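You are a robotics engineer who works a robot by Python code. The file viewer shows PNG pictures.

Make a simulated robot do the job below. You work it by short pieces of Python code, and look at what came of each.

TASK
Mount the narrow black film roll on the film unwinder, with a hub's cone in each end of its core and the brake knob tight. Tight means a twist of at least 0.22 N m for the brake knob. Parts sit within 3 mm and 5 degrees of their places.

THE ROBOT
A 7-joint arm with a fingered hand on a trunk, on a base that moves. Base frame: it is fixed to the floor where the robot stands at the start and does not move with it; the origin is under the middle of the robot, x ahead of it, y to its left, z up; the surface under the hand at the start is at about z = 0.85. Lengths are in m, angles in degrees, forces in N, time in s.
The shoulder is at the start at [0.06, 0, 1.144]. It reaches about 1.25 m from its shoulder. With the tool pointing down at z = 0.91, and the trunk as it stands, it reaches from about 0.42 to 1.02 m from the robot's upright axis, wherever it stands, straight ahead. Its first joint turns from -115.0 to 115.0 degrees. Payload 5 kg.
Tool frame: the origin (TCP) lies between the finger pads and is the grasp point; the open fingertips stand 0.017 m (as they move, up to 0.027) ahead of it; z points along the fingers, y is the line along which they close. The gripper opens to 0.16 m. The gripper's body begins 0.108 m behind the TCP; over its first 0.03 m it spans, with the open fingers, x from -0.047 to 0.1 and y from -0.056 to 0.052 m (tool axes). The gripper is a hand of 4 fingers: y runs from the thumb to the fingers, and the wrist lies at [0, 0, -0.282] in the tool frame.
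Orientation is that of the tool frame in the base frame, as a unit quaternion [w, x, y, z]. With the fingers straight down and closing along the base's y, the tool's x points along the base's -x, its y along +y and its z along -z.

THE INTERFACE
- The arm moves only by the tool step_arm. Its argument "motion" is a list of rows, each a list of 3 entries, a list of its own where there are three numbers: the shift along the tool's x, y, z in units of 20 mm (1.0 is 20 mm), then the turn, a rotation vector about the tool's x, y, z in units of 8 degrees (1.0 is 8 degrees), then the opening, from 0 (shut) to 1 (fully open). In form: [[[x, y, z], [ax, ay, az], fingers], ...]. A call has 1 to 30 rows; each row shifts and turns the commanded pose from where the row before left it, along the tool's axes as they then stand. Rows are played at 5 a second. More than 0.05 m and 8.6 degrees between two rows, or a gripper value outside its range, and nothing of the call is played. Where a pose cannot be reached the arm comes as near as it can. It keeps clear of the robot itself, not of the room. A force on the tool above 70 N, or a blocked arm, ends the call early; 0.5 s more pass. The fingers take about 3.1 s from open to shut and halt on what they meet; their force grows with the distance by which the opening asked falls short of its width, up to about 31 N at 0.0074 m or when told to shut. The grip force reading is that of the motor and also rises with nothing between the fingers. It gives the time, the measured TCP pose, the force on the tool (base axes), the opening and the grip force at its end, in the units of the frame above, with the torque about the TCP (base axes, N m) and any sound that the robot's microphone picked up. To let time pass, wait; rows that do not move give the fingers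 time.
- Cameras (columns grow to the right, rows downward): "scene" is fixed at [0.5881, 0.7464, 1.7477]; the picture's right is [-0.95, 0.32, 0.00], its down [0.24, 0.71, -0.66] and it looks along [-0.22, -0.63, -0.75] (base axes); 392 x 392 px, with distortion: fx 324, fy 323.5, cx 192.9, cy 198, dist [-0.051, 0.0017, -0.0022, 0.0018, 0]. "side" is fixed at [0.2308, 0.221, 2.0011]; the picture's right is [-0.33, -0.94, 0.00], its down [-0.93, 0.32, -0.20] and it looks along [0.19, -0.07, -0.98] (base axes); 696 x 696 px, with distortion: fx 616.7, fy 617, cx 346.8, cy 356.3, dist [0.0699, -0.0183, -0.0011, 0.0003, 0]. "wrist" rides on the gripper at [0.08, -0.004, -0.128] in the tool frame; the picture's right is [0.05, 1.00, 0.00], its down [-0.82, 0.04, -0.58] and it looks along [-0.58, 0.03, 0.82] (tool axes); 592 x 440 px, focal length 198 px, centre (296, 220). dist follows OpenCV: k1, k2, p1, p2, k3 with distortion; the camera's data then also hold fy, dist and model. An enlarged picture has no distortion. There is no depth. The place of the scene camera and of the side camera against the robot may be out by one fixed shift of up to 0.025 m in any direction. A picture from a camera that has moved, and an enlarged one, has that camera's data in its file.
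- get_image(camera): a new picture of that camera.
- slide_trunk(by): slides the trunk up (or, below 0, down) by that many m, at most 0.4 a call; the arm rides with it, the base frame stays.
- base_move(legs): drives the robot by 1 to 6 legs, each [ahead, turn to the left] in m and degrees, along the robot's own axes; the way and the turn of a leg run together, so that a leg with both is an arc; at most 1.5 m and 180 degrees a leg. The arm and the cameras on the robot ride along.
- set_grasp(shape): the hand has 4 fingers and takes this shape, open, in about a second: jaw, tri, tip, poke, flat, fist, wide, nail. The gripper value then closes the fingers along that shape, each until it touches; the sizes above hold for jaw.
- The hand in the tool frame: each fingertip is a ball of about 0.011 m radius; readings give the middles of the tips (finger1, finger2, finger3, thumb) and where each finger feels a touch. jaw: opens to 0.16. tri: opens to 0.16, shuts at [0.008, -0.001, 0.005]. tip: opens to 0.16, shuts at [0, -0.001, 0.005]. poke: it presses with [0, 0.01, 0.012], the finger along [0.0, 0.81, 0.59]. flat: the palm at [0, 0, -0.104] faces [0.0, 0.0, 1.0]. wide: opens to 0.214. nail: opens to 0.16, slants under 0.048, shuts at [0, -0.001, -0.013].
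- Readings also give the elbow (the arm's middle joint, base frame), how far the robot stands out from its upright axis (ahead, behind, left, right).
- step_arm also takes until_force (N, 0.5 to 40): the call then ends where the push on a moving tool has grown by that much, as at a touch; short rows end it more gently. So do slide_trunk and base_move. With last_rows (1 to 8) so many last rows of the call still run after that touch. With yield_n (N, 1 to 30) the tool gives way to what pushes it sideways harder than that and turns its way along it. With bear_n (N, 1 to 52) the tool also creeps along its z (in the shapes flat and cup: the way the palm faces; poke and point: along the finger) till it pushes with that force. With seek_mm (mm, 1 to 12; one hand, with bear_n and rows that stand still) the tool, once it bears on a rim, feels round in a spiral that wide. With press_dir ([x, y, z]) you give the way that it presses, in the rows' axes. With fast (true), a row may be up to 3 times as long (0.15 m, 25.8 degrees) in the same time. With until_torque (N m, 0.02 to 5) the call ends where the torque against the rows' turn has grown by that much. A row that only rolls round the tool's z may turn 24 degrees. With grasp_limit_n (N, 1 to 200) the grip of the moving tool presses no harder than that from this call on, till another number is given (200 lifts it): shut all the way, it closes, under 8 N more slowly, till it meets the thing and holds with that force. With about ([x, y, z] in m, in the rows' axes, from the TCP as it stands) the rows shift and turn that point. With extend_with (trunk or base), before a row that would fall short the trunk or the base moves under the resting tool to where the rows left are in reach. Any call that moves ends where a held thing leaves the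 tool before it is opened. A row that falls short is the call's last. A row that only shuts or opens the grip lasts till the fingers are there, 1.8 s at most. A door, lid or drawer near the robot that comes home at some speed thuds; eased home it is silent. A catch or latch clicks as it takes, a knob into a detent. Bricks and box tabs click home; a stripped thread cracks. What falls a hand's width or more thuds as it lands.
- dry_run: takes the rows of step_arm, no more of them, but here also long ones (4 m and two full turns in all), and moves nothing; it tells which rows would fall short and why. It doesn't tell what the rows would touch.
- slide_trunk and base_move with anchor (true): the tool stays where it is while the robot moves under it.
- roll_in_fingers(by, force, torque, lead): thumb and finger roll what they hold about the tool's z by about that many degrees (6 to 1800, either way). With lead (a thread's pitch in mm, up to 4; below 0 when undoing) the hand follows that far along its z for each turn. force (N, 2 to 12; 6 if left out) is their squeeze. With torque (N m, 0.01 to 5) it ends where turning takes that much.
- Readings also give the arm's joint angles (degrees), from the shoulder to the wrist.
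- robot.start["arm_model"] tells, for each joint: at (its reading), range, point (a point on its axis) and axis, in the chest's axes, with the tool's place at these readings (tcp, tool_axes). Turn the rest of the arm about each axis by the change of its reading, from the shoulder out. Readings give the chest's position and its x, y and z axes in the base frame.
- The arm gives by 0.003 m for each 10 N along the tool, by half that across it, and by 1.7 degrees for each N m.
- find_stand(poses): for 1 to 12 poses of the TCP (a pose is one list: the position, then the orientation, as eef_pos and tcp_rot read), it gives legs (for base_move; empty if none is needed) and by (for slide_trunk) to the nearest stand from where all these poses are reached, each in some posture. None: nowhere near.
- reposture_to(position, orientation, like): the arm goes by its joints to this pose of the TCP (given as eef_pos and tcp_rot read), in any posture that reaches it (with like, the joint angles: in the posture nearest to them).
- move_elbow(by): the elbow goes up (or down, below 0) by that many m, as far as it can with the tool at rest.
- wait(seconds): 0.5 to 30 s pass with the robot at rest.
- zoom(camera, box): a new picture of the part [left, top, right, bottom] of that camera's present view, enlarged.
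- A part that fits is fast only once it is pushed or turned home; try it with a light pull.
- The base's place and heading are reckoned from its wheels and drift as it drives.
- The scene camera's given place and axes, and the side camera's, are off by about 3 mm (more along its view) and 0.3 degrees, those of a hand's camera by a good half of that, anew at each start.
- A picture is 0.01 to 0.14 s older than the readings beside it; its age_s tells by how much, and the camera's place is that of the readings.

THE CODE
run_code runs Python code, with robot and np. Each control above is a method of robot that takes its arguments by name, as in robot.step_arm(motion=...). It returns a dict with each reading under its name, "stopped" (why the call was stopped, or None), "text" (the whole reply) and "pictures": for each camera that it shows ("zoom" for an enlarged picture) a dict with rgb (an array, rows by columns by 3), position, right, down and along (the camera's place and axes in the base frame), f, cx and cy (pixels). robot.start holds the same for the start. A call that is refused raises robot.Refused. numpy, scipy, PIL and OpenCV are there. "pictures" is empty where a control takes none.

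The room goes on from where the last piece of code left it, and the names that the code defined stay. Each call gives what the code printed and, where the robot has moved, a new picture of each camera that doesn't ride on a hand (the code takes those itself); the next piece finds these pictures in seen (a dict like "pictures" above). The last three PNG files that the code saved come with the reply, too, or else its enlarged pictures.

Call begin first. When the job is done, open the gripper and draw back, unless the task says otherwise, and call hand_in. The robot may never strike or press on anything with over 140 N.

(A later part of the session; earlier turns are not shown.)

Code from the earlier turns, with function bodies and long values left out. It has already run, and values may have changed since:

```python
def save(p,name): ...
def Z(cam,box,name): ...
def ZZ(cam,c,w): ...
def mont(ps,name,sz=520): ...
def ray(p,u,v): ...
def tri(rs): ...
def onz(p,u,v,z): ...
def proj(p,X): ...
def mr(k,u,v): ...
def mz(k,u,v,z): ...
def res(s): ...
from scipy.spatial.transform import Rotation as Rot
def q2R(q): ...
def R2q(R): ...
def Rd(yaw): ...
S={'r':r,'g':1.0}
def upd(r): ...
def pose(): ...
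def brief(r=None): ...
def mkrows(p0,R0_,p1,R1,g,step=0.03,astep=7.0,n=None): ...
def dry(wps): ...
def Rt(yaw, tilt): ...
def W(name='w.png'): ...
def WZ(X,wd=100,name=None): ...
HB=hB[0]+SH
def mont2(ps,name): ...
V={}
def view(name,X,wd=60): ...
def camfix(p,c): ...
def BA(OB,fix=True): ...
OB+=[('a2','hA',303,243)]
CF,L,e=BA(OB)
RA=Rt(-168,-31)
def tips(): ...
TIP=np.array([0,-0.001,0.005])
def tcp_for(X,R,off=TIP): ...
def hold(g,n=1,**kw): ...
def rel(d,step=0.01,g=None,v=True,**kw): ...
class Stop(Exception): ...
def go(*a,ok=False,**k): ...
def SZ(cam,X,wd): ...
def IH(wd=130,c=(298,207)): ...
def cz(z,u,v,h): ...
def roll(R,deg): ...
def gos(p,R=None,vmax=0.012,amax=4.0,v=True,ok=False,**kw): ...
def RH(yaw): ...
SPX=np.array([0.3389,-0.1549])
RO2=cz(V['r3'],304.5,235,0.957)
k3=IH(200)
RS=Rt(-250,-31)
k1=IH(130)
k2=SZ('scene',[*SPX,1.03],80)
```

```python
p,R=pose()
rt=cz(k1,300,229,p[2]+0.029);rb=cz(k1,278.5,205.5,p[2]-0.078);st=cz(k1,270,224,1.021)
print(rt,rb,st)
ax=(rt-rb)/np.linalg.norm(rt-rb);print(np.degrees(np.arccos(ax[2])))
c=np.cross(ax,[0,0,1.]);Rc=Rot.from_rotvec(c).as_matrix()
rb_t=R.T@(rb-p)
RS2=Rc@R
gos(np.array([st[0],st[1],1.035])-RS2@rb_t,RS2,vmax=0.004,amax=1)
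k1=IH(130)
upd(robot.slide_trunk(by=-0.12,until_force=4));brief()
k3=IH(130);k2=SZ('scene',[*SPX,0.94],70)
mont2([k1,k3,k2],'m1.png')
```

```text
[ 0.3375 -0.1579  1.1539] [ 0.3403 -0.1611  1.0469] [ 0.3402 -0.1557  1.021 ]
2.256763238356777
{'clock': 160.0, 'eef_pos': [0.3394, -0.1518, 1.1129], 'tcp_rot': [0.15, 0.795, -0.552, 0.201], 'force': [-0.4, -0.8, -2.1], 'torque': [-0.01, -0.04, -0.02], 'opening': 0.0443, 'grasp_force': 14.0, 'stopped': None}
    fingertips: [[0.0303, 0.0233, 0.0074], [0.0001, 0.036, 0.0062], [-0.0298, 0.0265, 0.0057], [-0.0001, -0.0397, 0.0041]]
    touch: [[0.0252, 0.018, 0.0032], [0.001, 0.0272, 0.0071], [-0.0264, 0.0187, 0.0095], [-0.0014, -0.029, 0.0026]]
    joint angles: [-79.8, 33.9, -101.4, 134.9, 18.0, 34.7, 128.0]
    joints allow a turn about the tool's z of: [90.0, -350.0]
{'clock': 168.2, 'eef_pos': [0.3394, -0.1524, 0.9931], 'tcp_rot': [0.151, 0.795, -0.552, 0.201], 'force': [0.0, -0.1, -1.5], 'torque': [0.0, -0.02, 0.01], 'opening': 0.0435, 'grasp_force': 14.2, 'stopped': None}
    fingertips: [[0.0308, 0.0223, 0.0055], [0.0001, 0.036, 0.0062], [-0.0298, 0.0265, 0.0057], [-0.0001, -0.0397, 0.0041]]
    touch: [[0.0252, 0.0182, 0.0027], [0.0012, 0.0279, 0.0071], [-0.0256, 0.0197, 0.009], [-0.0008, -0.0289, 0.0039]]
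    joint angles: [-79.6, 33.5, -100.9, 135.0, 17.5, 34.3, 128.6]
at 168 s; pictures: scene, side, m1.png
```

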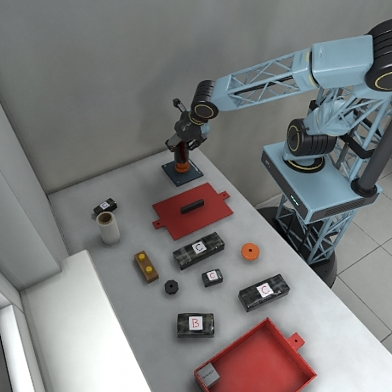

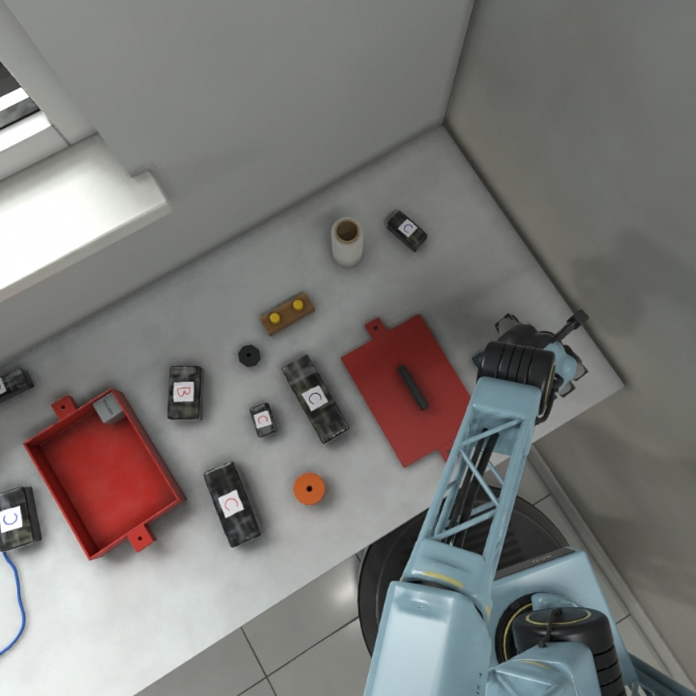

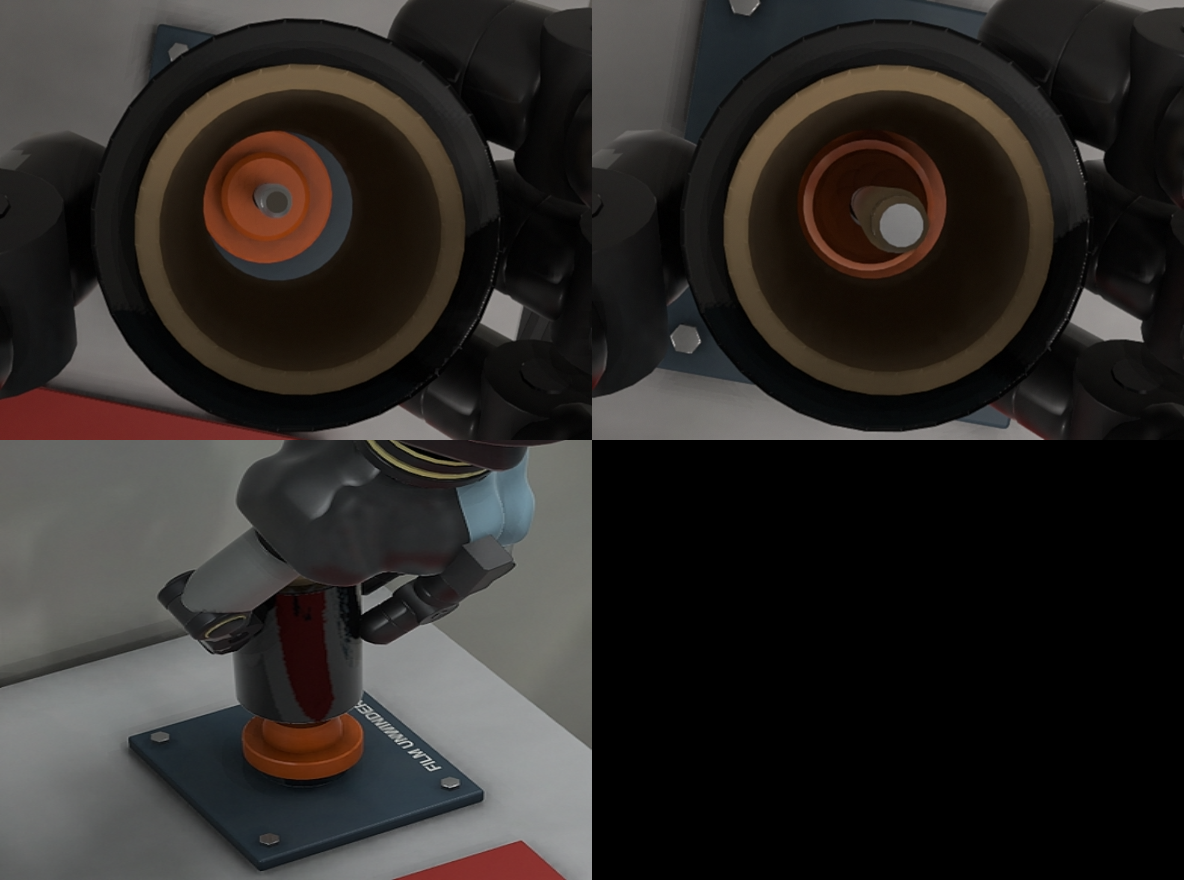

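```python
r=rel([0.0,0,-0.036],step=0.0015,until_force=5)
r=upd(robot.wait(seconds=0.6));brief()
k3=IH(130);k2=SZ('scene',[*SPX,0.92],50)
mont2([k3,k2],'m1.png')
```

```text
{'clock': 173.2, 'eef_pos': [0.339, -0.1516, 0.9643], 'tcp_rot': [0.15, 0.796, -0.552, 0.2], 'force': [-0.7, 0.4, 1.4], 'torque': [0.04, -0.03, 0.01], 'opening': 0.0435, 'grasp_force': 14.0, 'stopped': "stopped in row 22: the force on the tool changed by as much as was asked; the commanded pose now lies on the row's line, as far along as the tool got"}
    fingertips: [[0.0308, 0.0223, 0.0055], [0.0001, 0.036, 0.0062], [-0.0298, 0.0265, 0.0057], [-0.0001, -0.0397, 0.0041]]
    touch: [[0.0247, 0.0178, 0.0029], [0.0013, 0.0287, 0.0067], [-0.0263, 0.0197, 0.0095], [-0.0008, -0.0294, 0.0038]]
    joint angles: [-76.0, 33.6, -95.8, 136.7, 19.4, 30.3, 128.5]
    joints allow a turn about the tool's z of: [90.0, -210.0]
    stopped in row 22: the force on the tool changed by as much as was asked; the commanded pose now lies on the row's line, as far along as the tool got
{'clock': 173.8, 'eef_pos': [0.339, -0.1516, 0.9642], 'tcp_rot': [0.15, 0.796, -0.552, 0.2], 'force': [-0.5, -0.4, 1.4], 'torque': [0.06, -0.03, -0.02], 'opening': 0.0435, 'grasp_force': 13.7, 'stopped': None}
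    mean force: [0.16, -0.25, 1.12]
    fingertips: [[0.0308, 0.0223, 0.0055], [0.0001, 0.036, 0.0062], [-0.0298, 0.0265, 0.0057], [-0.0001, -0.0397, 0.0041]]
    touch: [[0.0252, 0.0181, 0.0027], [0.0013, 0.0279, 0.007], [-0.0261, 0.0186, 0.0077], [-0.0006, -0.0296, 0.0049]]
    joint angles: [-76.0, 33.6, -95.8, 136.7, 19.4, 30.3, 128.5]
at 174 s; pictures: scene, side, m1.png
```

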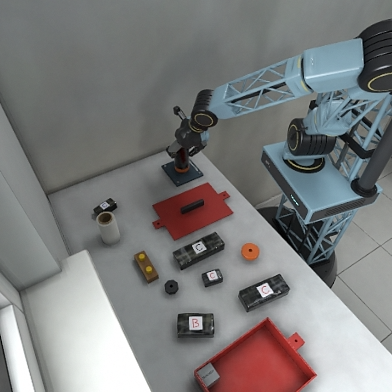

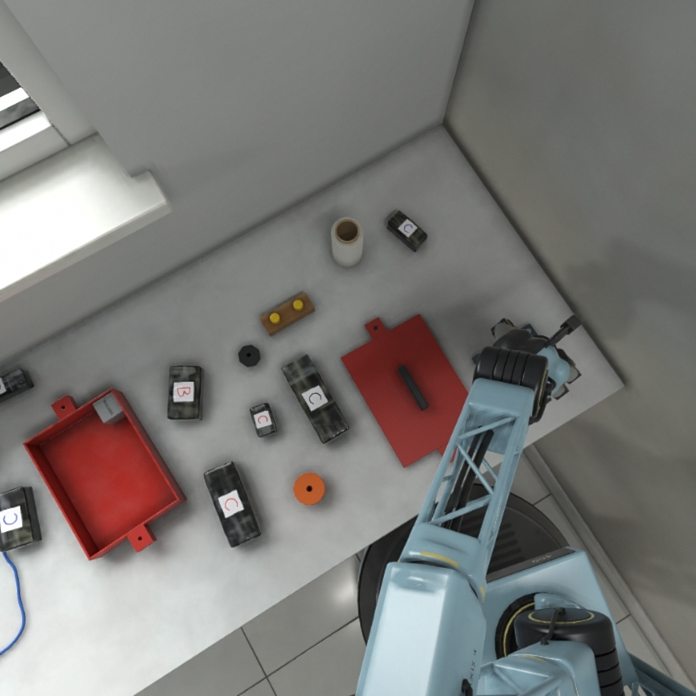

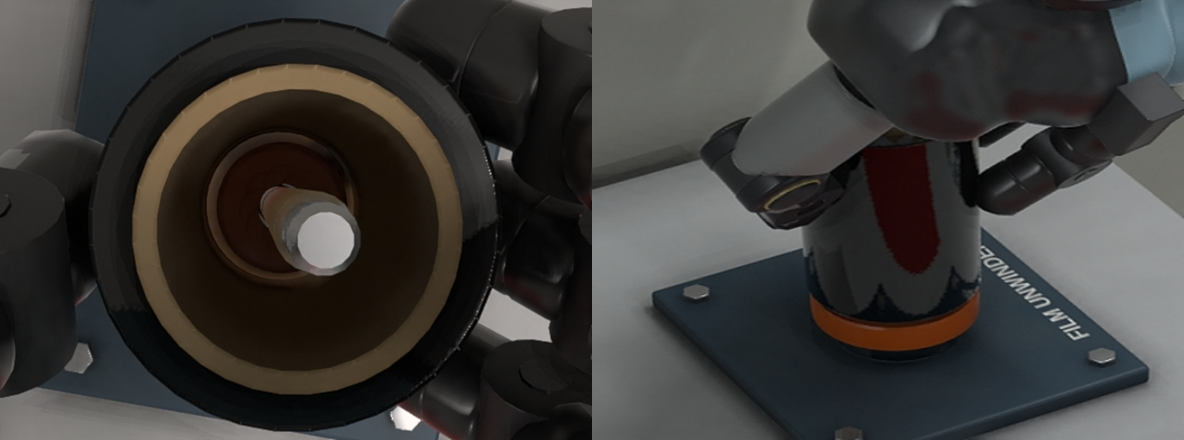

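```python
hold(0.62,3)
rel([0,0,0.125],step=0.015)
k3=IH(100);k2=SZ('scene',[*SPX,0.94],70)
mont2([k3,k2],'m1.png')
p,R=pose()
```

```text
{'clock': 175.9, 'eef_pos': [0.339, -0.1517, 0.964], 'tcp_rot': [0.151, 0.795, -0.552, 0.201], 'force': [-0.1, -0.3, -0.7], 'torque': [0.02, 0.02, -0.02], 'opening': 0.0998, 'grasp_force': 0.1, 'stopped': None}
    mean force: [-0.15, -0.1, 0.19]
    fingertips: [[0.0294, 0.06, 0.0067], [0.0007, 0.0608, 0.0067], [-0.0298, 0.0596, 0.0057], [0.0007, -0.0622, 0.0041]]
    joint angles: [-75.9, 33.6, -95.7, 136.7, 19.4, 30.3, 128.5]
    joints allow a turn about the tool's z of: [90.0, -210.0]
{'clock': 178.2, 'eef_pos': [0.3389, -0.1524, 1.0888], 'tcp_rot': [0.15, 0.795, -0.552, 0.2], 'force': [0.2, -0.3, 0.7], 'torque': [0.02, -0.02, -0.01], 'opening': 0.0997, 'grasp_force': 0.0, 'stopped': None}
    fingertips: [[0.0294, 0.06, 0.0067], [0.0007, 0.0602, 0.0059], [-0.0298, 0.0596, 0.0057], [0.0007, -0.0622, 0.0041]]
    joint angles: [-87.1, 34.9, -114.3, 128.0, 15.1, 46.7, 125.6]
    joints allow a turn about the tool's z of: [80.0, -20.0]
at 178 s; pictures: scene, side, m1.png
```

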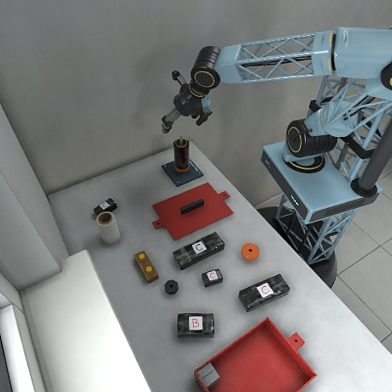

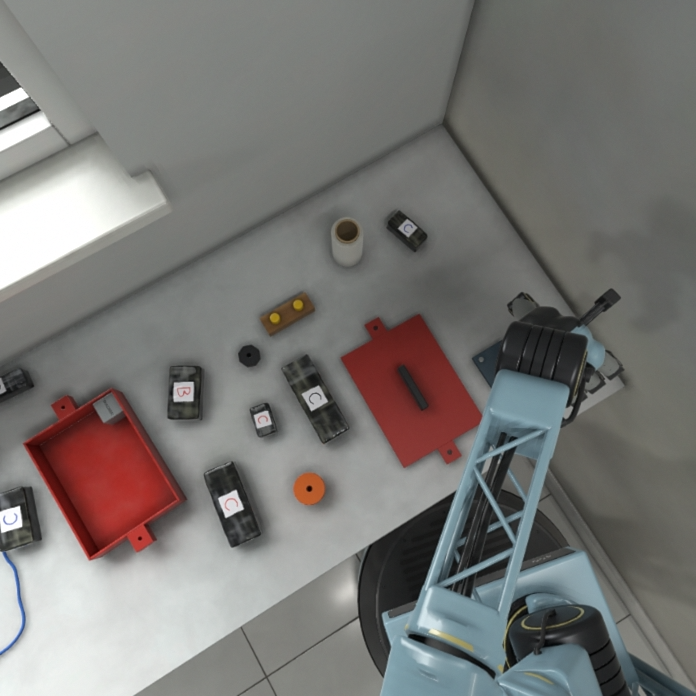

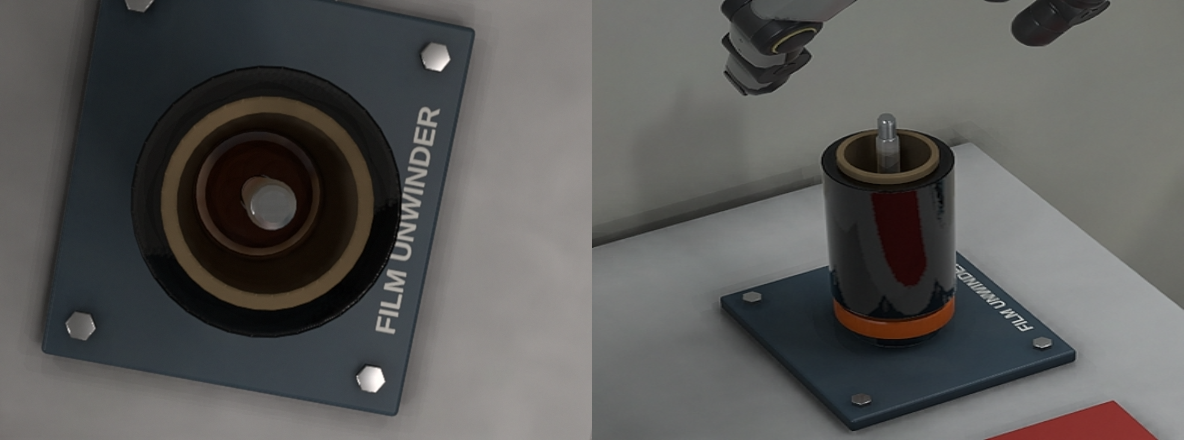

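```python
upd(robot.slide_trunk(by=0.12))
go([0.40,0.05,1.2],Rt(-190,0),astep=7,v=False)
go([0.36,0.18,1.15],Rt(-90,0),astep=8,v=False)
go([0.29,0.26,1.05],Rt(12,0),astep=8,g=0.55)
print(S['r']['elbow'])
r=upd(robot.move_elbow(by=0.1));brief();print(r['elbow'])
view('hb1',HB,90)
go([HB[0],HB[1],0.93],Rt(12,0),step=0.02)
view('hb2',HB,110)
mont2([V['hb1'],V['hb2']],'m1.png')
```

```text
{'clock': 188.6, 'eef_pos': [0.2907, 0.2614, 1.0497], 'tcp_rot': [0.0, -0.104, 0.995, 0.0], 'force': [-0.1, -0.2, 0.1], 'torque': [0.0, 0.01, 0.02], 'opening': 0.0879, 'grasp_force': 0.1, 'stopped': None}
    fingertips: [[0.0304, 0.0538, 0.0059], [0.0004, 0.0553, 0.0064], [-0.0296, 0.0538, 0.0055], [-0.0001, -0.0564, 0.0047]]
    joint angles: [-70.3, 11.0, -39.7, 127.6, 10.0, 44.2, -78.0]
    joints allow a turn about the tool's z of: [130.0, -100.0]
[-0.0265, 0.1121, 1.6293]
{'clock': 189.0, 'eef_pos': [0.2906, 0.2616, 1.0499], 'tcp_rot': [0.001, -0.102, 0.995, 0.0], 'force': [0.1, 0.4, 0.3], 'torque': [0.03, -0.01, 0.02], 'opening': 0.0879, 'grasp_force': 0.1, 'stopped': None}
    fingertips: [[0.0304, 0.0538, 0.0059], [0.0004, 0.0553, 0.0064], [-0.0296, 0.0538, 0.0055], [-0.0001, -0.0564, 0.0047]]
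    joint angles: [-70.3, 11.0, -39.7, 127.7, 10.1, 44.2, -77.9]
    out of reach, approached as far as the arm can: row 1
[-0.0273, 0.1095, 1.6315]
{'clock': 190.9, 'eef_pos': [0.2569, 0.2851, 0.9306], 'tcp_rot': [0.002, -0.102, 0.995, 0.0], 'force': [0.0, -0.2, 0.0], 'torque': [-0.01, -0.03, -0.01], 'opening': 0.0879, 'grasp_force': 0.0, 'stopped': None}
    fingertips: [[0.0304, 0.0538, 0.0059], [0.0004, 0.0553, 0.0064], [-0.0296, 0.0538, 0.0055], [-0.0001, -0.0564, 0.0047]]
    joint angles: [-66.1, 22.3, -30.6, 133.4, 23.3, 29.0, -84.9]
    joints allow a turn about the tool's z of: [300.0, -170.0]
at 191 s; pictures: scene, side, m1.png
```

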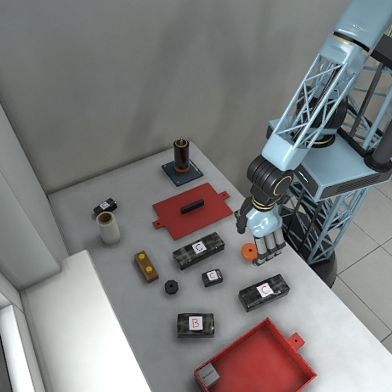

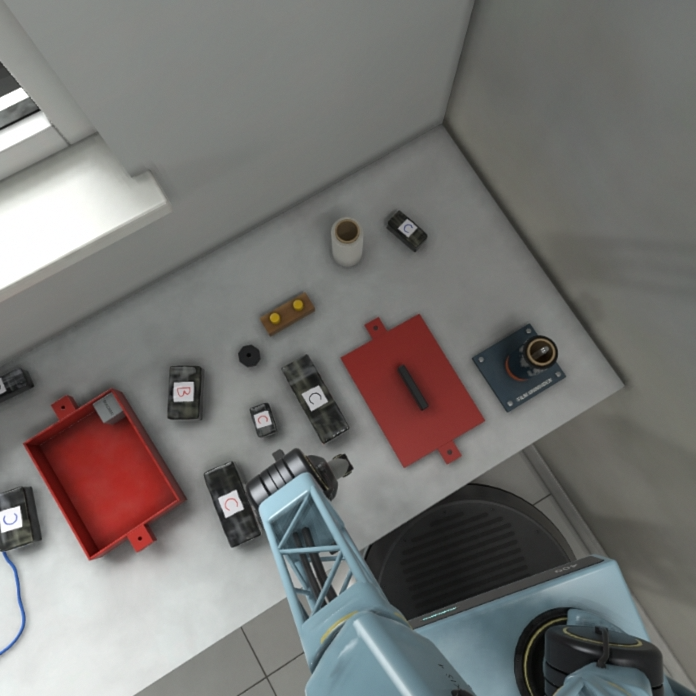

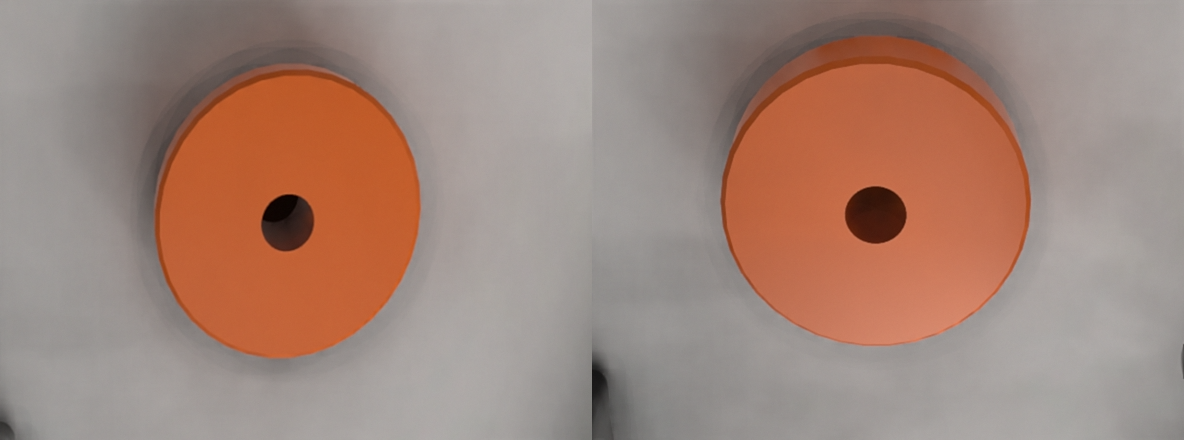

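```python
OB+=[('hb1','hB',288,222.5),('hb2','hB',284,215)]
print(tri([ray(camfix(V['hb1'],CF),288,222.5),ray(camfix(V['hb2'],CF),284,215)]))
print(cz(V['hb1'],288,222.5,0.881),cz(V['hb2'],284,215,0.881))
HB2=(cz(V['hb1'],288,222.5,0.881)+cz(V['hb2'],284,215,0.881))/2
RV=Rt(12,0)
gos(tcp_for([HB2[0],HB2[1],0.875],RV),RV,vmax=0.008)
k1=IH(200);save(k1,'z1.png')
p,R=pose();print(R.T@(cz(k1,296,200,0.881)-p))
```

```text
(array([0.2562, 0.2833, 0.8758]), [0.0003491041117594868, 0.00034910411175952333])
[0.2554 0.2829 0.881 ] [0.2538 0.2824 0.881 ]
{'clock': 193.3, 'eef_pos': [0.2535, 0.2854, 0.8796], 'tcp_rot': [-0.003, -0.106, 0.994, 0.002], 'force': [-0.1, 0.5, 0.0], 'torque': [-0.05, -0.03, 0.01], 'opening': 0.0879, 'grasp_force': 0.1, 'stopped': None}
    fingertips: [[0.0304, 0.0538, 0.0059], [0.0004, 0.0553, 0.0064], [-0.0296, 0.0538, 0.0055], [-0.0001, -0.0564, 0.0047]]
    joint angles: [-60.7, 27.7, -24.7, 134.3, 30.3, 23.3, -91.9]
    joints allow a turn about the tool's z of: [300.0, -170.0]
[ 0.0122 -0.0005 -0.0013]
at 193 s; pictures: scene, side, z1.png
```

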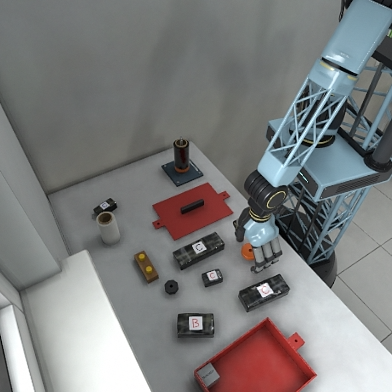

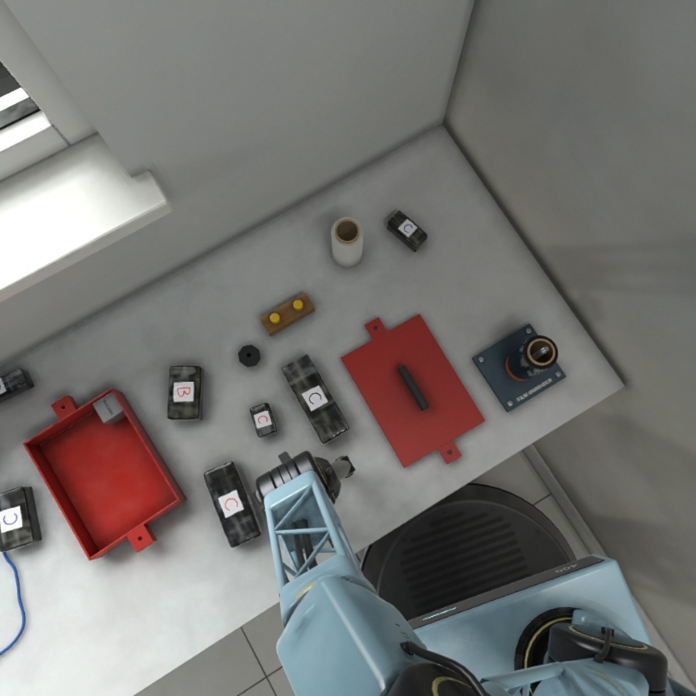

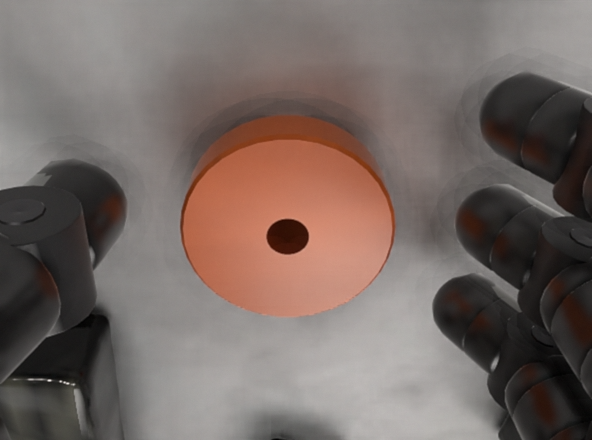

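```python
X=cz(k1,287.5,236.5,0.879);print(X,R.T@(X-p))
d=X-(p+R@TIP);d[2]=-0.001;print(d)
rel(d,v=False)
hold(0.41,1,grasp_limit_n=5)
hold(0.0,4,grasp_limit_n=5)
k1=IH(200)
hold(0.0,3,grasp_limit_n=8)
rel([0,0,0.005],step=0.002)
upd(robot.wait(seconds=2));brief()
k2=IH(200)
mont2([k1,k2],'m1.png')
```

```text
[0.2537 0.2834 0.879 ] [ 0.0002 -0.002   0.0006]
[ 0.     -0.0011 -0.001 ]
{'clock': 195.6, 'eef_pos': [0.2537, 0.2846, 0.8806], 'tcp_rot': [-0.003, -0.106, 0.994, 0.002], 'force': [0.3, 0.6, -0.3], 'torque': [0.01, 0.01, 0.01], 'opening': 0.0663, 'grasp_force': 0.1, 'stopped': None}
    mean force: [0.07, -0.13, -0.1]
    fingertips: [[0.0304, 0.0444, 0.0061], [0.0006, 0.0438, 0.0057], [-0.0299, 0.0436, 0.0063], [0.0003, -0.045, 0.0042]]
    joint angles: [-60.5, 27.7, -24.6, 134.4, 30.3, 23.2, -92.0]
    joints allow a turn about the tool's z of: [300.0, -170.0]
{'clock': 197.5, 'eef_pos': [0.2537, 0.2847, 0.8806], 'tcp_rot': [-0.003, -0.106, 0.994, 0.002], 'force': [-0.1, 0.0, -0.7], 'torque': [-0.02, -0.02, 0.01], 'opening': 0.0419, 'grasp_force': 0.0, 'stopped': None}
    mean force: [0.11, -0.03, 0.09]
    fingertips: [[0.0302, 0.0174, 0.0074], [0.0002, 0.0388, 0.0065], [-0.0298, 0.0243, 0.0068], [-0.0002, -0.0405, 0.0039]]
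    touch: [[0.0221, 0.0112, 0.0072], -, [-0.0244, 0.0164, 0.0077], [-0.0016, -0.0277, 0.0036]]
    joint angles: [-60.5, 27.7, -24.6, 134.4, 30.3, 23.2, -92.0]
    joints allow a turn about the tool's z of: [300.0, -170.0]
{'clock': 198.5, 'eef_pos': [0.2537, 0.2846, 0.8805], 'tcp_rot': [-0.003, -0.106, 0.994, 0.002], 'force': [1.2, 0.5, -0.1], 'torque': [0.0, 0.0, 0.01], 'opening': 0.0408, 'grasp_force': 7.8, 'stopped': None}
    mean force: [-0.23, 0.25, 0.04]
    fingertips: [[0.0303, 0.0161, 0.0064], [0.0003, 0.0361, 0.0066], [-0.0303, 0.0236, 0.0064], [-0.0003, -0.0369, 0.0047]]
    touch: [[0.0238, 0.0098, 0.0059], [0.0014, 0.0274, 0.0066], [-0.0239, 0.0163, 0.0058], [-0.0016, -0.0279, 0.0042]]
    joint angles: [-60.5, 27.7, -24.6, 134.4, 30.4, 23.2, -92.0]
    joints allow a turn about the tool's z of: [300.0, -170.0]
{'clock': 199.4, 'eef_pos': [0.2519, 0.2857, 0.8831], 'tcp_rot': [-0.003, -0.106, 0.994, 0.002], 'force': [0.5, 0.6, -0.8], 'torque': [0.03, 0.01, -0.03], 'opening': 0.0408, 'grasp_force': 8.0, 'stopped': None}
    fingertips: [[0.0303, 0.0161, 0.0064], [0.0003, 0.0361, 0.0066], [-0.0303, 0.0236, 0.0064], [-0.0003, -0.0369, 0.0047]]
    touch: [[0.0231, 0.0101, 0.0054], [0.0007, 0.0265, 0.0059], [-0.0238, 0.0168, 0.0061], [-0.0005, -0.0282, 0.0037]]
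    joint angles: [-61.1, 27.1, -25.2, 134.4, 29.7, 23.8, -91.3]
    joints allow a turn about the tool's z of: [300.0, -170.0]
{'clock': 201.4, 'eef_pos': [0.2522, 0.2857, 0.8829], 'tcp_rot': [-0.003, -0.106, 0.994, 0.002], 'force': [-0.9, -0.5, -1.2], 'torque': [0.0, 0.03, -0.01], 'opening': 0.0408, 'grasp_force': 8.3, 'stopped': None}
    mean force: [-0.14, 0.17, -0.45]
    fingertips: [[0.0303, 0.0161, 0.0064], [0.0003, 0.0361, 0.0066], [-0.0303, 0.0236, 0.0064], [-0.0003, -0.0369, 0.0047]]
    touch: [[0.0227, 0.0099, 0.0063], [0.0014, 0.0268, 0.006], [-0.0244, 0.0171, 0.0059], [-0.001, -0.0273, 0.0041]]
    joint angles: [-61.1, 27.1, -25.2, 134.3, 29.7, 23.8, -91.3]
at 201 s; pictures: scene, side, m1.png
```

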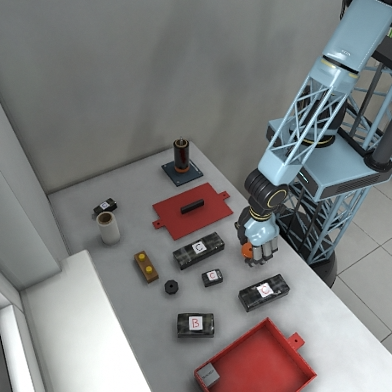

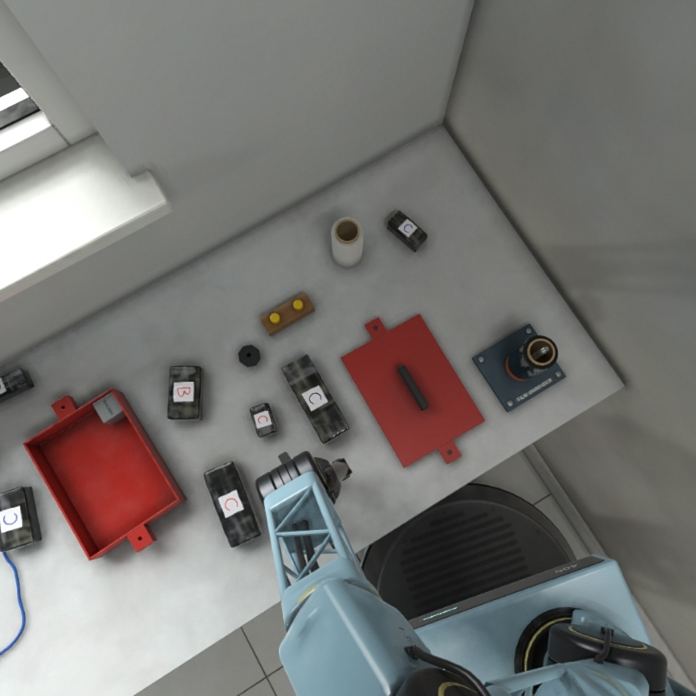

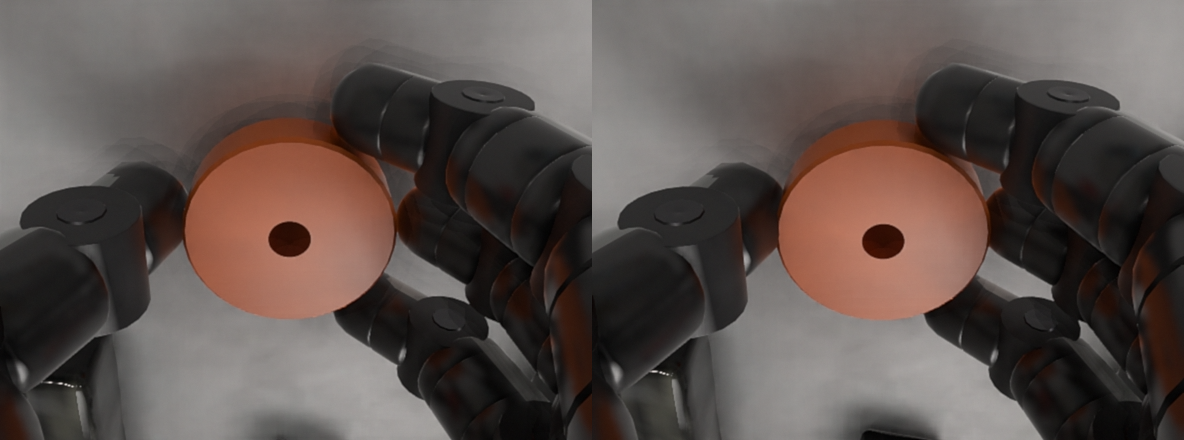

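```python
rel([0,0,-0.006],step=0.001,until_force=1.5)
hold(0.42,3)
p,R=pose();z0=p[2]
rel(R@[-0.002,0,0.003],step=0.002)
k0=IH(200)
hold(0.0,5,grasp_limit_n=5)
hold(0.0,3,grasp_limit_n=8)
k1=IH(200);zg=pose()[0][2]
rel([0,0,0.006],step=0.002,v=False)
upd(robot.wait(seconds=2));brief()
k2=IH(200)
mont2([k0,k1,k2],'m1.png')
```

```text
{'clock': 203.6, 'eef_pos': [0.2535, 0.2856, 0.8777], 'tcp_rot': [-0.003, -0.106, 0.994, 0.002], 'force': [-0.6, -0.5, -0.3], 'torque': [0.03, 0.04, 0.01], 'opening': 0.0405, 'grasp_force': 8.0, 'stopped': "stopped in row 7: the force on the tool changed by as much as was asked; the commanded pose now lies on the row's line, as far along as the tool got"}
    fingertips: [[0.03, 0.0165, 0.0063], [0.0005, 0.0348, 0.0065], [-0.0303, 0.0236, 0.0064], [-0.0003, -0.0369, 0.0047]]
    touch: [[0.0233, 0.0113, 0.0059], [0.0003, 0.0273, 0.0057], [-0.0245, 0.0176, 0.0056], [-0.0011, -0.0278, 0.004]]
    joint angles: [-60.3, 27.7, -24.3, 134.3, 30.2, 23.1, -91.9]
    joints allow a turn about the tool's z of: [300.0, -170.0]
    stopped in row 7: the force on the tool changed by as much as was asked; the commanded pose now lies on the row's line, as far along as the tool got
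{'clock': 205.6, 'eef_pos': [0.2536, 0.2856, 0.8775], 'tcp_rot': [-0.003, -0.106, 0.994, 0.002], 'force': [-0.7, -0.2, 0.4], 'torque': [0.02, 0.0, -0.01], 'opening': 0.0677, 'grasp_force': 0.2, 'stopped': None}
    mean force: [0.01, -0.14, 0.51]
    fingertips: [[0.03, 0.0432, 0.0067], [0.0002, 0.0454, 0.0071], [-0.0298, 0.0441, 0.0065], [-0.0003, -0.0475, 0.0038]]
    joint angles: [-60.3, 27.7, -24.3, 134.3, 30.2, 23.1, -91.9]
    joints allow a turn about the tool's z of: [300.0, -170.0]
{'clock': 206.3, 'eef_pos': [0.2549, 0.2862, 0.8758], 'tcp_rot': [-0.004, -0.106, 0.994, 0.001], 'force': [0.3, 0.2, -0.5], 'torque': [0.0, -0.01, 0.01], 'opening': 0.0674, 'grasp_force': 0.0, 'stopped': None}
    fingertips: [[0.03, 0.0432, 0.0067], [0.0002, 0.0454, 0.0071], [-0.0298, 0.0441, 0.0065], [-0.0003, -0.0475, 0.0038]]
    joint angles: [-59.8, 28.1, -24.0, 134.2, 30.4, 22.9, -92.2]
    joints allow a turn about the tool's z of: [300.0, -170.0]
{'clock': 208.4, 'eef_pos': [0.2549, 0.2864, 0.8758], 'tcp_rot': [-0.002, -0.105, 0.994, 0.002], 'force': [0.2, 0.4, 1.0], 'torque': [0.03, -0.02, -0.01], 'opening': 0.0403, 'grasp_force': 4.9, 'stopped': None}
    mean force: [0.07, 0.06, -0.08]
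    fingertips: [[0.0305, 0.016, 0.0069], [-0.0006, 0.0361, 0.0075], [-0.0299, 0.0221, 0.0068], [0.0003, -0.0409, 0.005]]
    touch: [[0.0218, 0.0112, 0.0069], -, -, [-0.0006, -0.0289, 0.0058]]
    joint angles: [-59.8, 28.1, -23.9, 134.2, 30.5, 22.9, -92.2]
    joints allow a turn about the tool's z of: [300.0, -170.0]
{'clock': 209.5, 'eef_pos': [0.255, 0.2864, 0.8755], 'tcp_rot': [-0.002, -0.105, 0.994, 0.002], 'force': [0.5, 0.0, -0.9], 'torque': [-0.01, 0.01, 0.01], 'opening': 0.0403, 'grasp_force': 6.4, 'stopped': None}
    mean force: [0.29, 0.29, -0.11]
    fingertips: [[0.0299, 0.0157, 0.0062], [-0.0001, 0.035, 0.0057], [-0.0301, 0.021, 0.0058], [0.0002, -0.0388, 0.0043]]
    touch: [[0.023, 0.0112, 0.0062], [0.0006, 0.0259, 0.0055], [-0.0213, 0.0172, 0.0063], [-0.0011, -0.0281, 0.0046]]
    joint angles: [-59.8, 28.1, -23.9, 134.2, 30.5, 22.8, -92.2]
    joints allow a turn about the tool's z of: [300.0, -170.0]
{'clock': 212.7, 'eef_pos': [0.2545, 0.2859, 0.8817], 'tcp_rot': [-0.002, -0.105, 0.994, 0.002], 'force': [-0.4, 0.0, -0.1], 'torque': [0.0, 0.01, -0.03], 'opening': 0.0397, 'grasp_force': 5.3, 'stopped': None}
    mean force: [-0.13, -0.34, -0.51]
    fingertips: [[0.0297, 0.0171, 0.0058], [0.0002, 0.0348, 0.0058], [-0.0299, 0.0209, 0.0058], [0.0002, -0.0388, 0.0043]]
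    touch: [[0.0237, 0.0109, 0.005], [0.0007, 0.0259, 0.0066], [-0.0216, 0.0165, 0.005], [-0.0013, -0.028, 0.0043]]
    joint angles: [-60.4, 27.5, -24.6, 134.2, 29.7, 23.5, -91.5]
at 213 s; pictures: scene, side, m1.png
```

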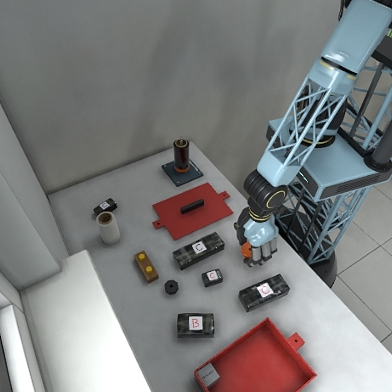

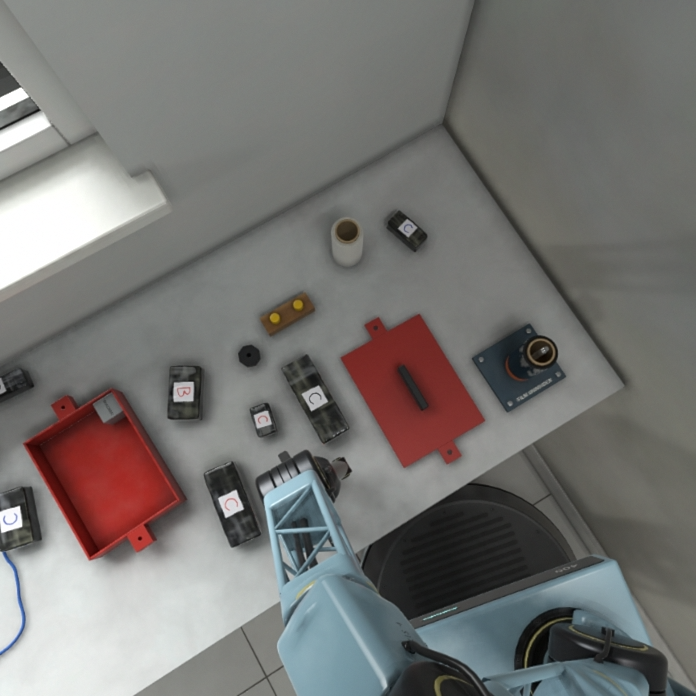

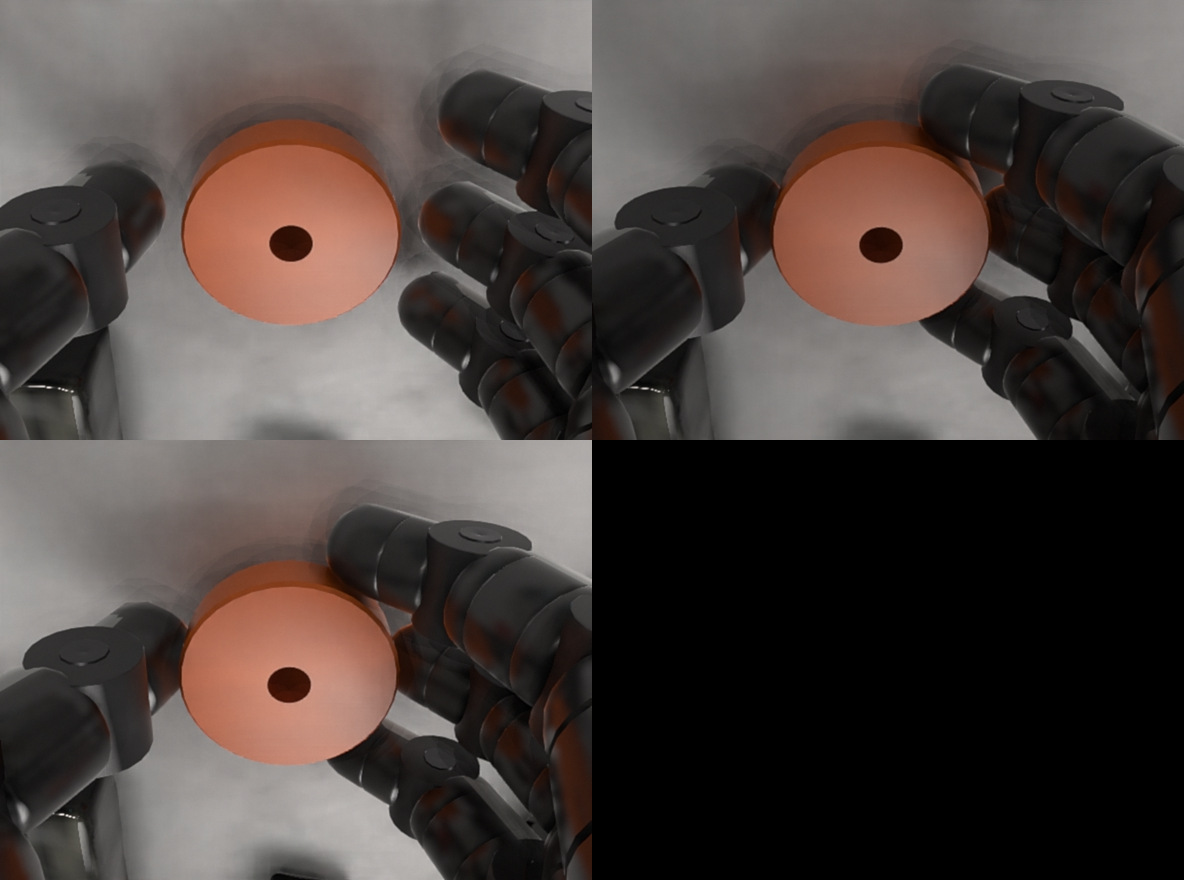

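```python
p,R=pose()
hb_t=R.T@(cz(k2,289,245,p[2]+0.003)-p);print(hb_t)
gos([p[0]+0.01,p[1]-0.01,0.96],RV,vmax=0.012,v=False)
gos([0.33,0.05,1.12],RV,vmax=0.016,v=False)
gos([SPX[0]-0.002,SPX[1]+0.001,1.15],RV,vmax=0.016)
k1=IH(200);view('sq1',[*SPX,1.02],70);k2=SZ('scene',[*SPX,1.07],80)
mont2([k1,V['sq1'],k2],'m1.png')
```

```text
[-0.001  -0.0029 -0.003 ]
{'clock': 223.5, 'eef_pos': [0.3353, -0.1544, 1.1479], 'tcp_rot': [0.001, -0.102, 0.995, 0.002], 'force': [-0.6, 1.1, -0.2], 'torque': [0.0, 0.04, 0.0], 'opening': 0.0392, 'grasp_force': 5.6, 'stopped': None}
    fingertips: [[0.03, 0.0154, 0.007], [0.0002, 0.0348, 0.0058], [-0.0299, 0.0209, 0.0058], [0.0002, -0.0388, 0.0043]]
    touch: [[0.0231, 0.0109, 0.0064], [0.0009, 0.0259, 0.0061], [-0.0214, 0.0172, 0.0065], [-0.0006, -0.0278, 0.0039]]
    joint angles: [-42.3, 2.1, -63.2, 122.2, 2.5, 56.9, -124.0]
    joints allow a turn about the tool's z of: [360.0, -40.0]
at 223 s; pictures: scene, side, m1.png
```

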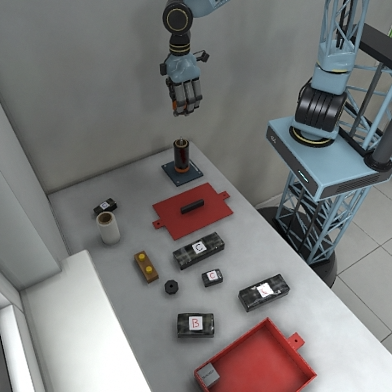

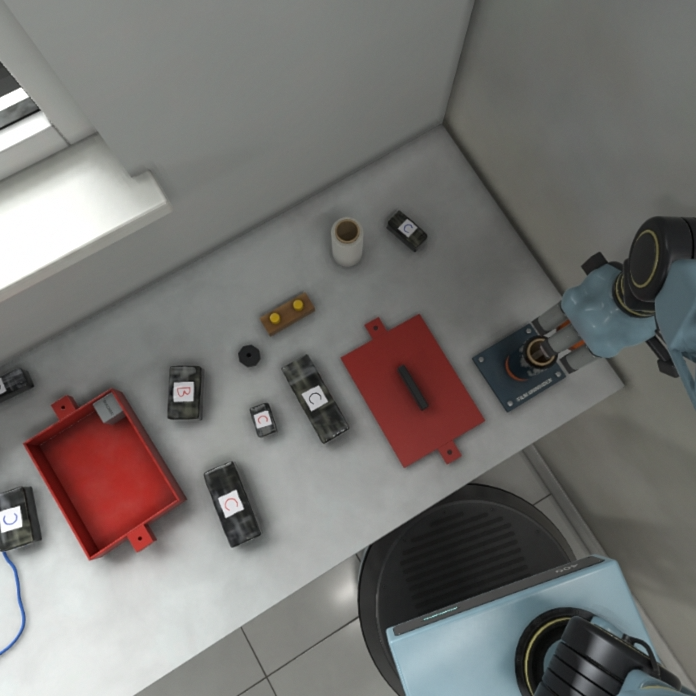

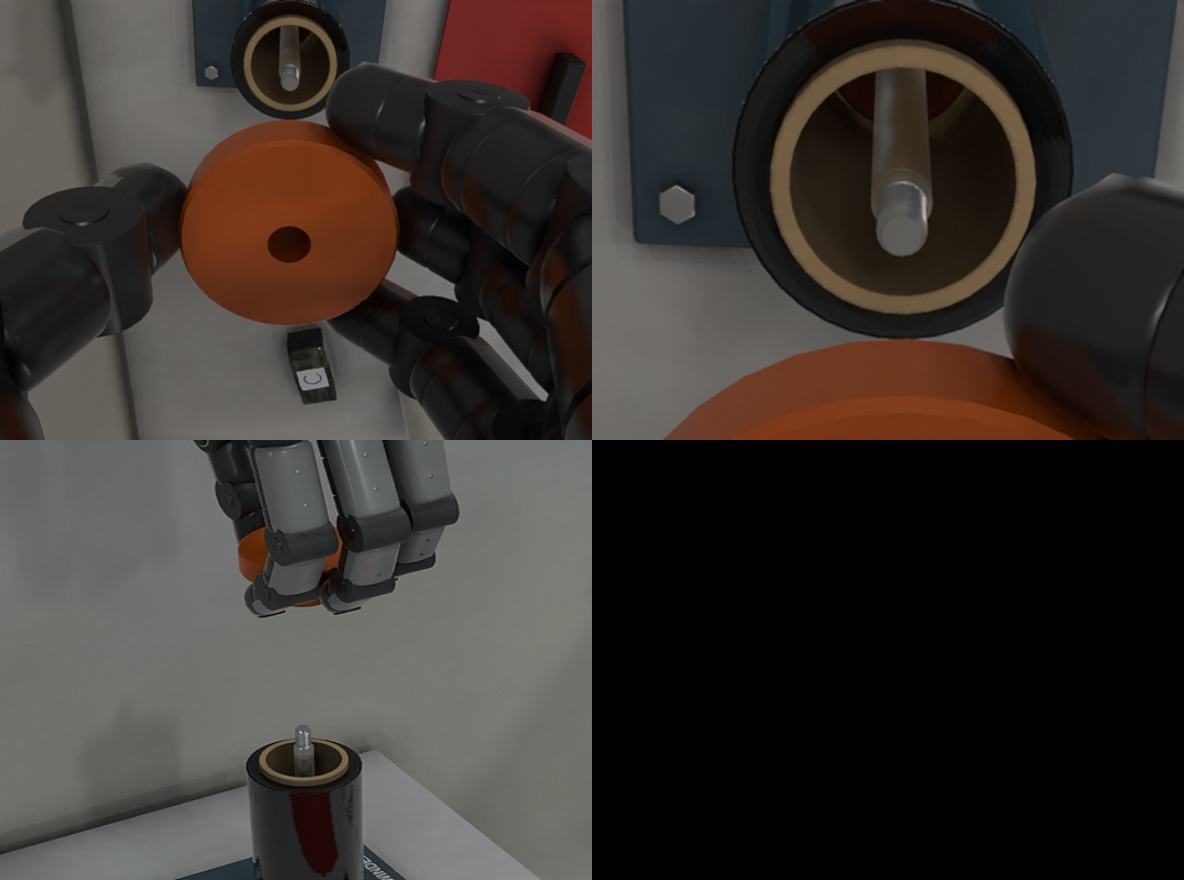

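```python
p,R=pose()
st=cz(V['sq1'],310,235,1.021);hc=cz(k1,289,244.5,p[2]+0.003);print(st,hc,cz(V['sq1'],311,176,0.993))
d=st-hc;d[2]=0;print(d)
gos(p+d+[0,0,1.054-p[2]],R,vmax=0.012)
k1=IH(130);p,R=pose()
print(cz(k1,285,258,p[2]+0.003))
k2=SZ('scene',[*SPX,1.02],40);k3=SZ('side',[*SPX,1.02],70)
mont2([k1,k2,k3],'m1.png')
```

```text
[ 0.3386 -0.1548  1.021 ] [ 0.3362 -0.1555  1.1509] [ 0.3382 -0.1548  0.993 ]
[0.0024 0.0007 0.    ]
{'clock': 225.9, 'eef_pos': [0.339, -0.1545, 1.0547], 'tcp_rot': [0.0, -0.101, 0.995, 0.002], 'force': [0.2, 0.6, -0.1], 'torque': [-0.01, 0.0, 0.01], 'opening': 0.0392, 'grasp_force': 5.4, 'stopped': None}
    fingertips: [[0.03, 0.0154, 0.007], [0.0002, 0.0348, 0.0058], [-0.0299, 0.0209, 0.0058], [0.0002, -0.0388, 0.0043]]
    touch: [[0.0231, 0.0108, 0.0053], [0.0009, 0.0262, 0.0066], [-0.0217, 0.0162, 0.0061], [-0.001, -0.0273, 0.0039]]
    joint angles: [-34.0, 14.1, -59.3, 128.0, 17.0, 46.0, -138.2]
    joints allow a turn about the tool's z of: [360.0, -40.0]
[ 0.3372 -0.1556  1.0577]
at 226 s; pictures: scene, side, m1.png
```

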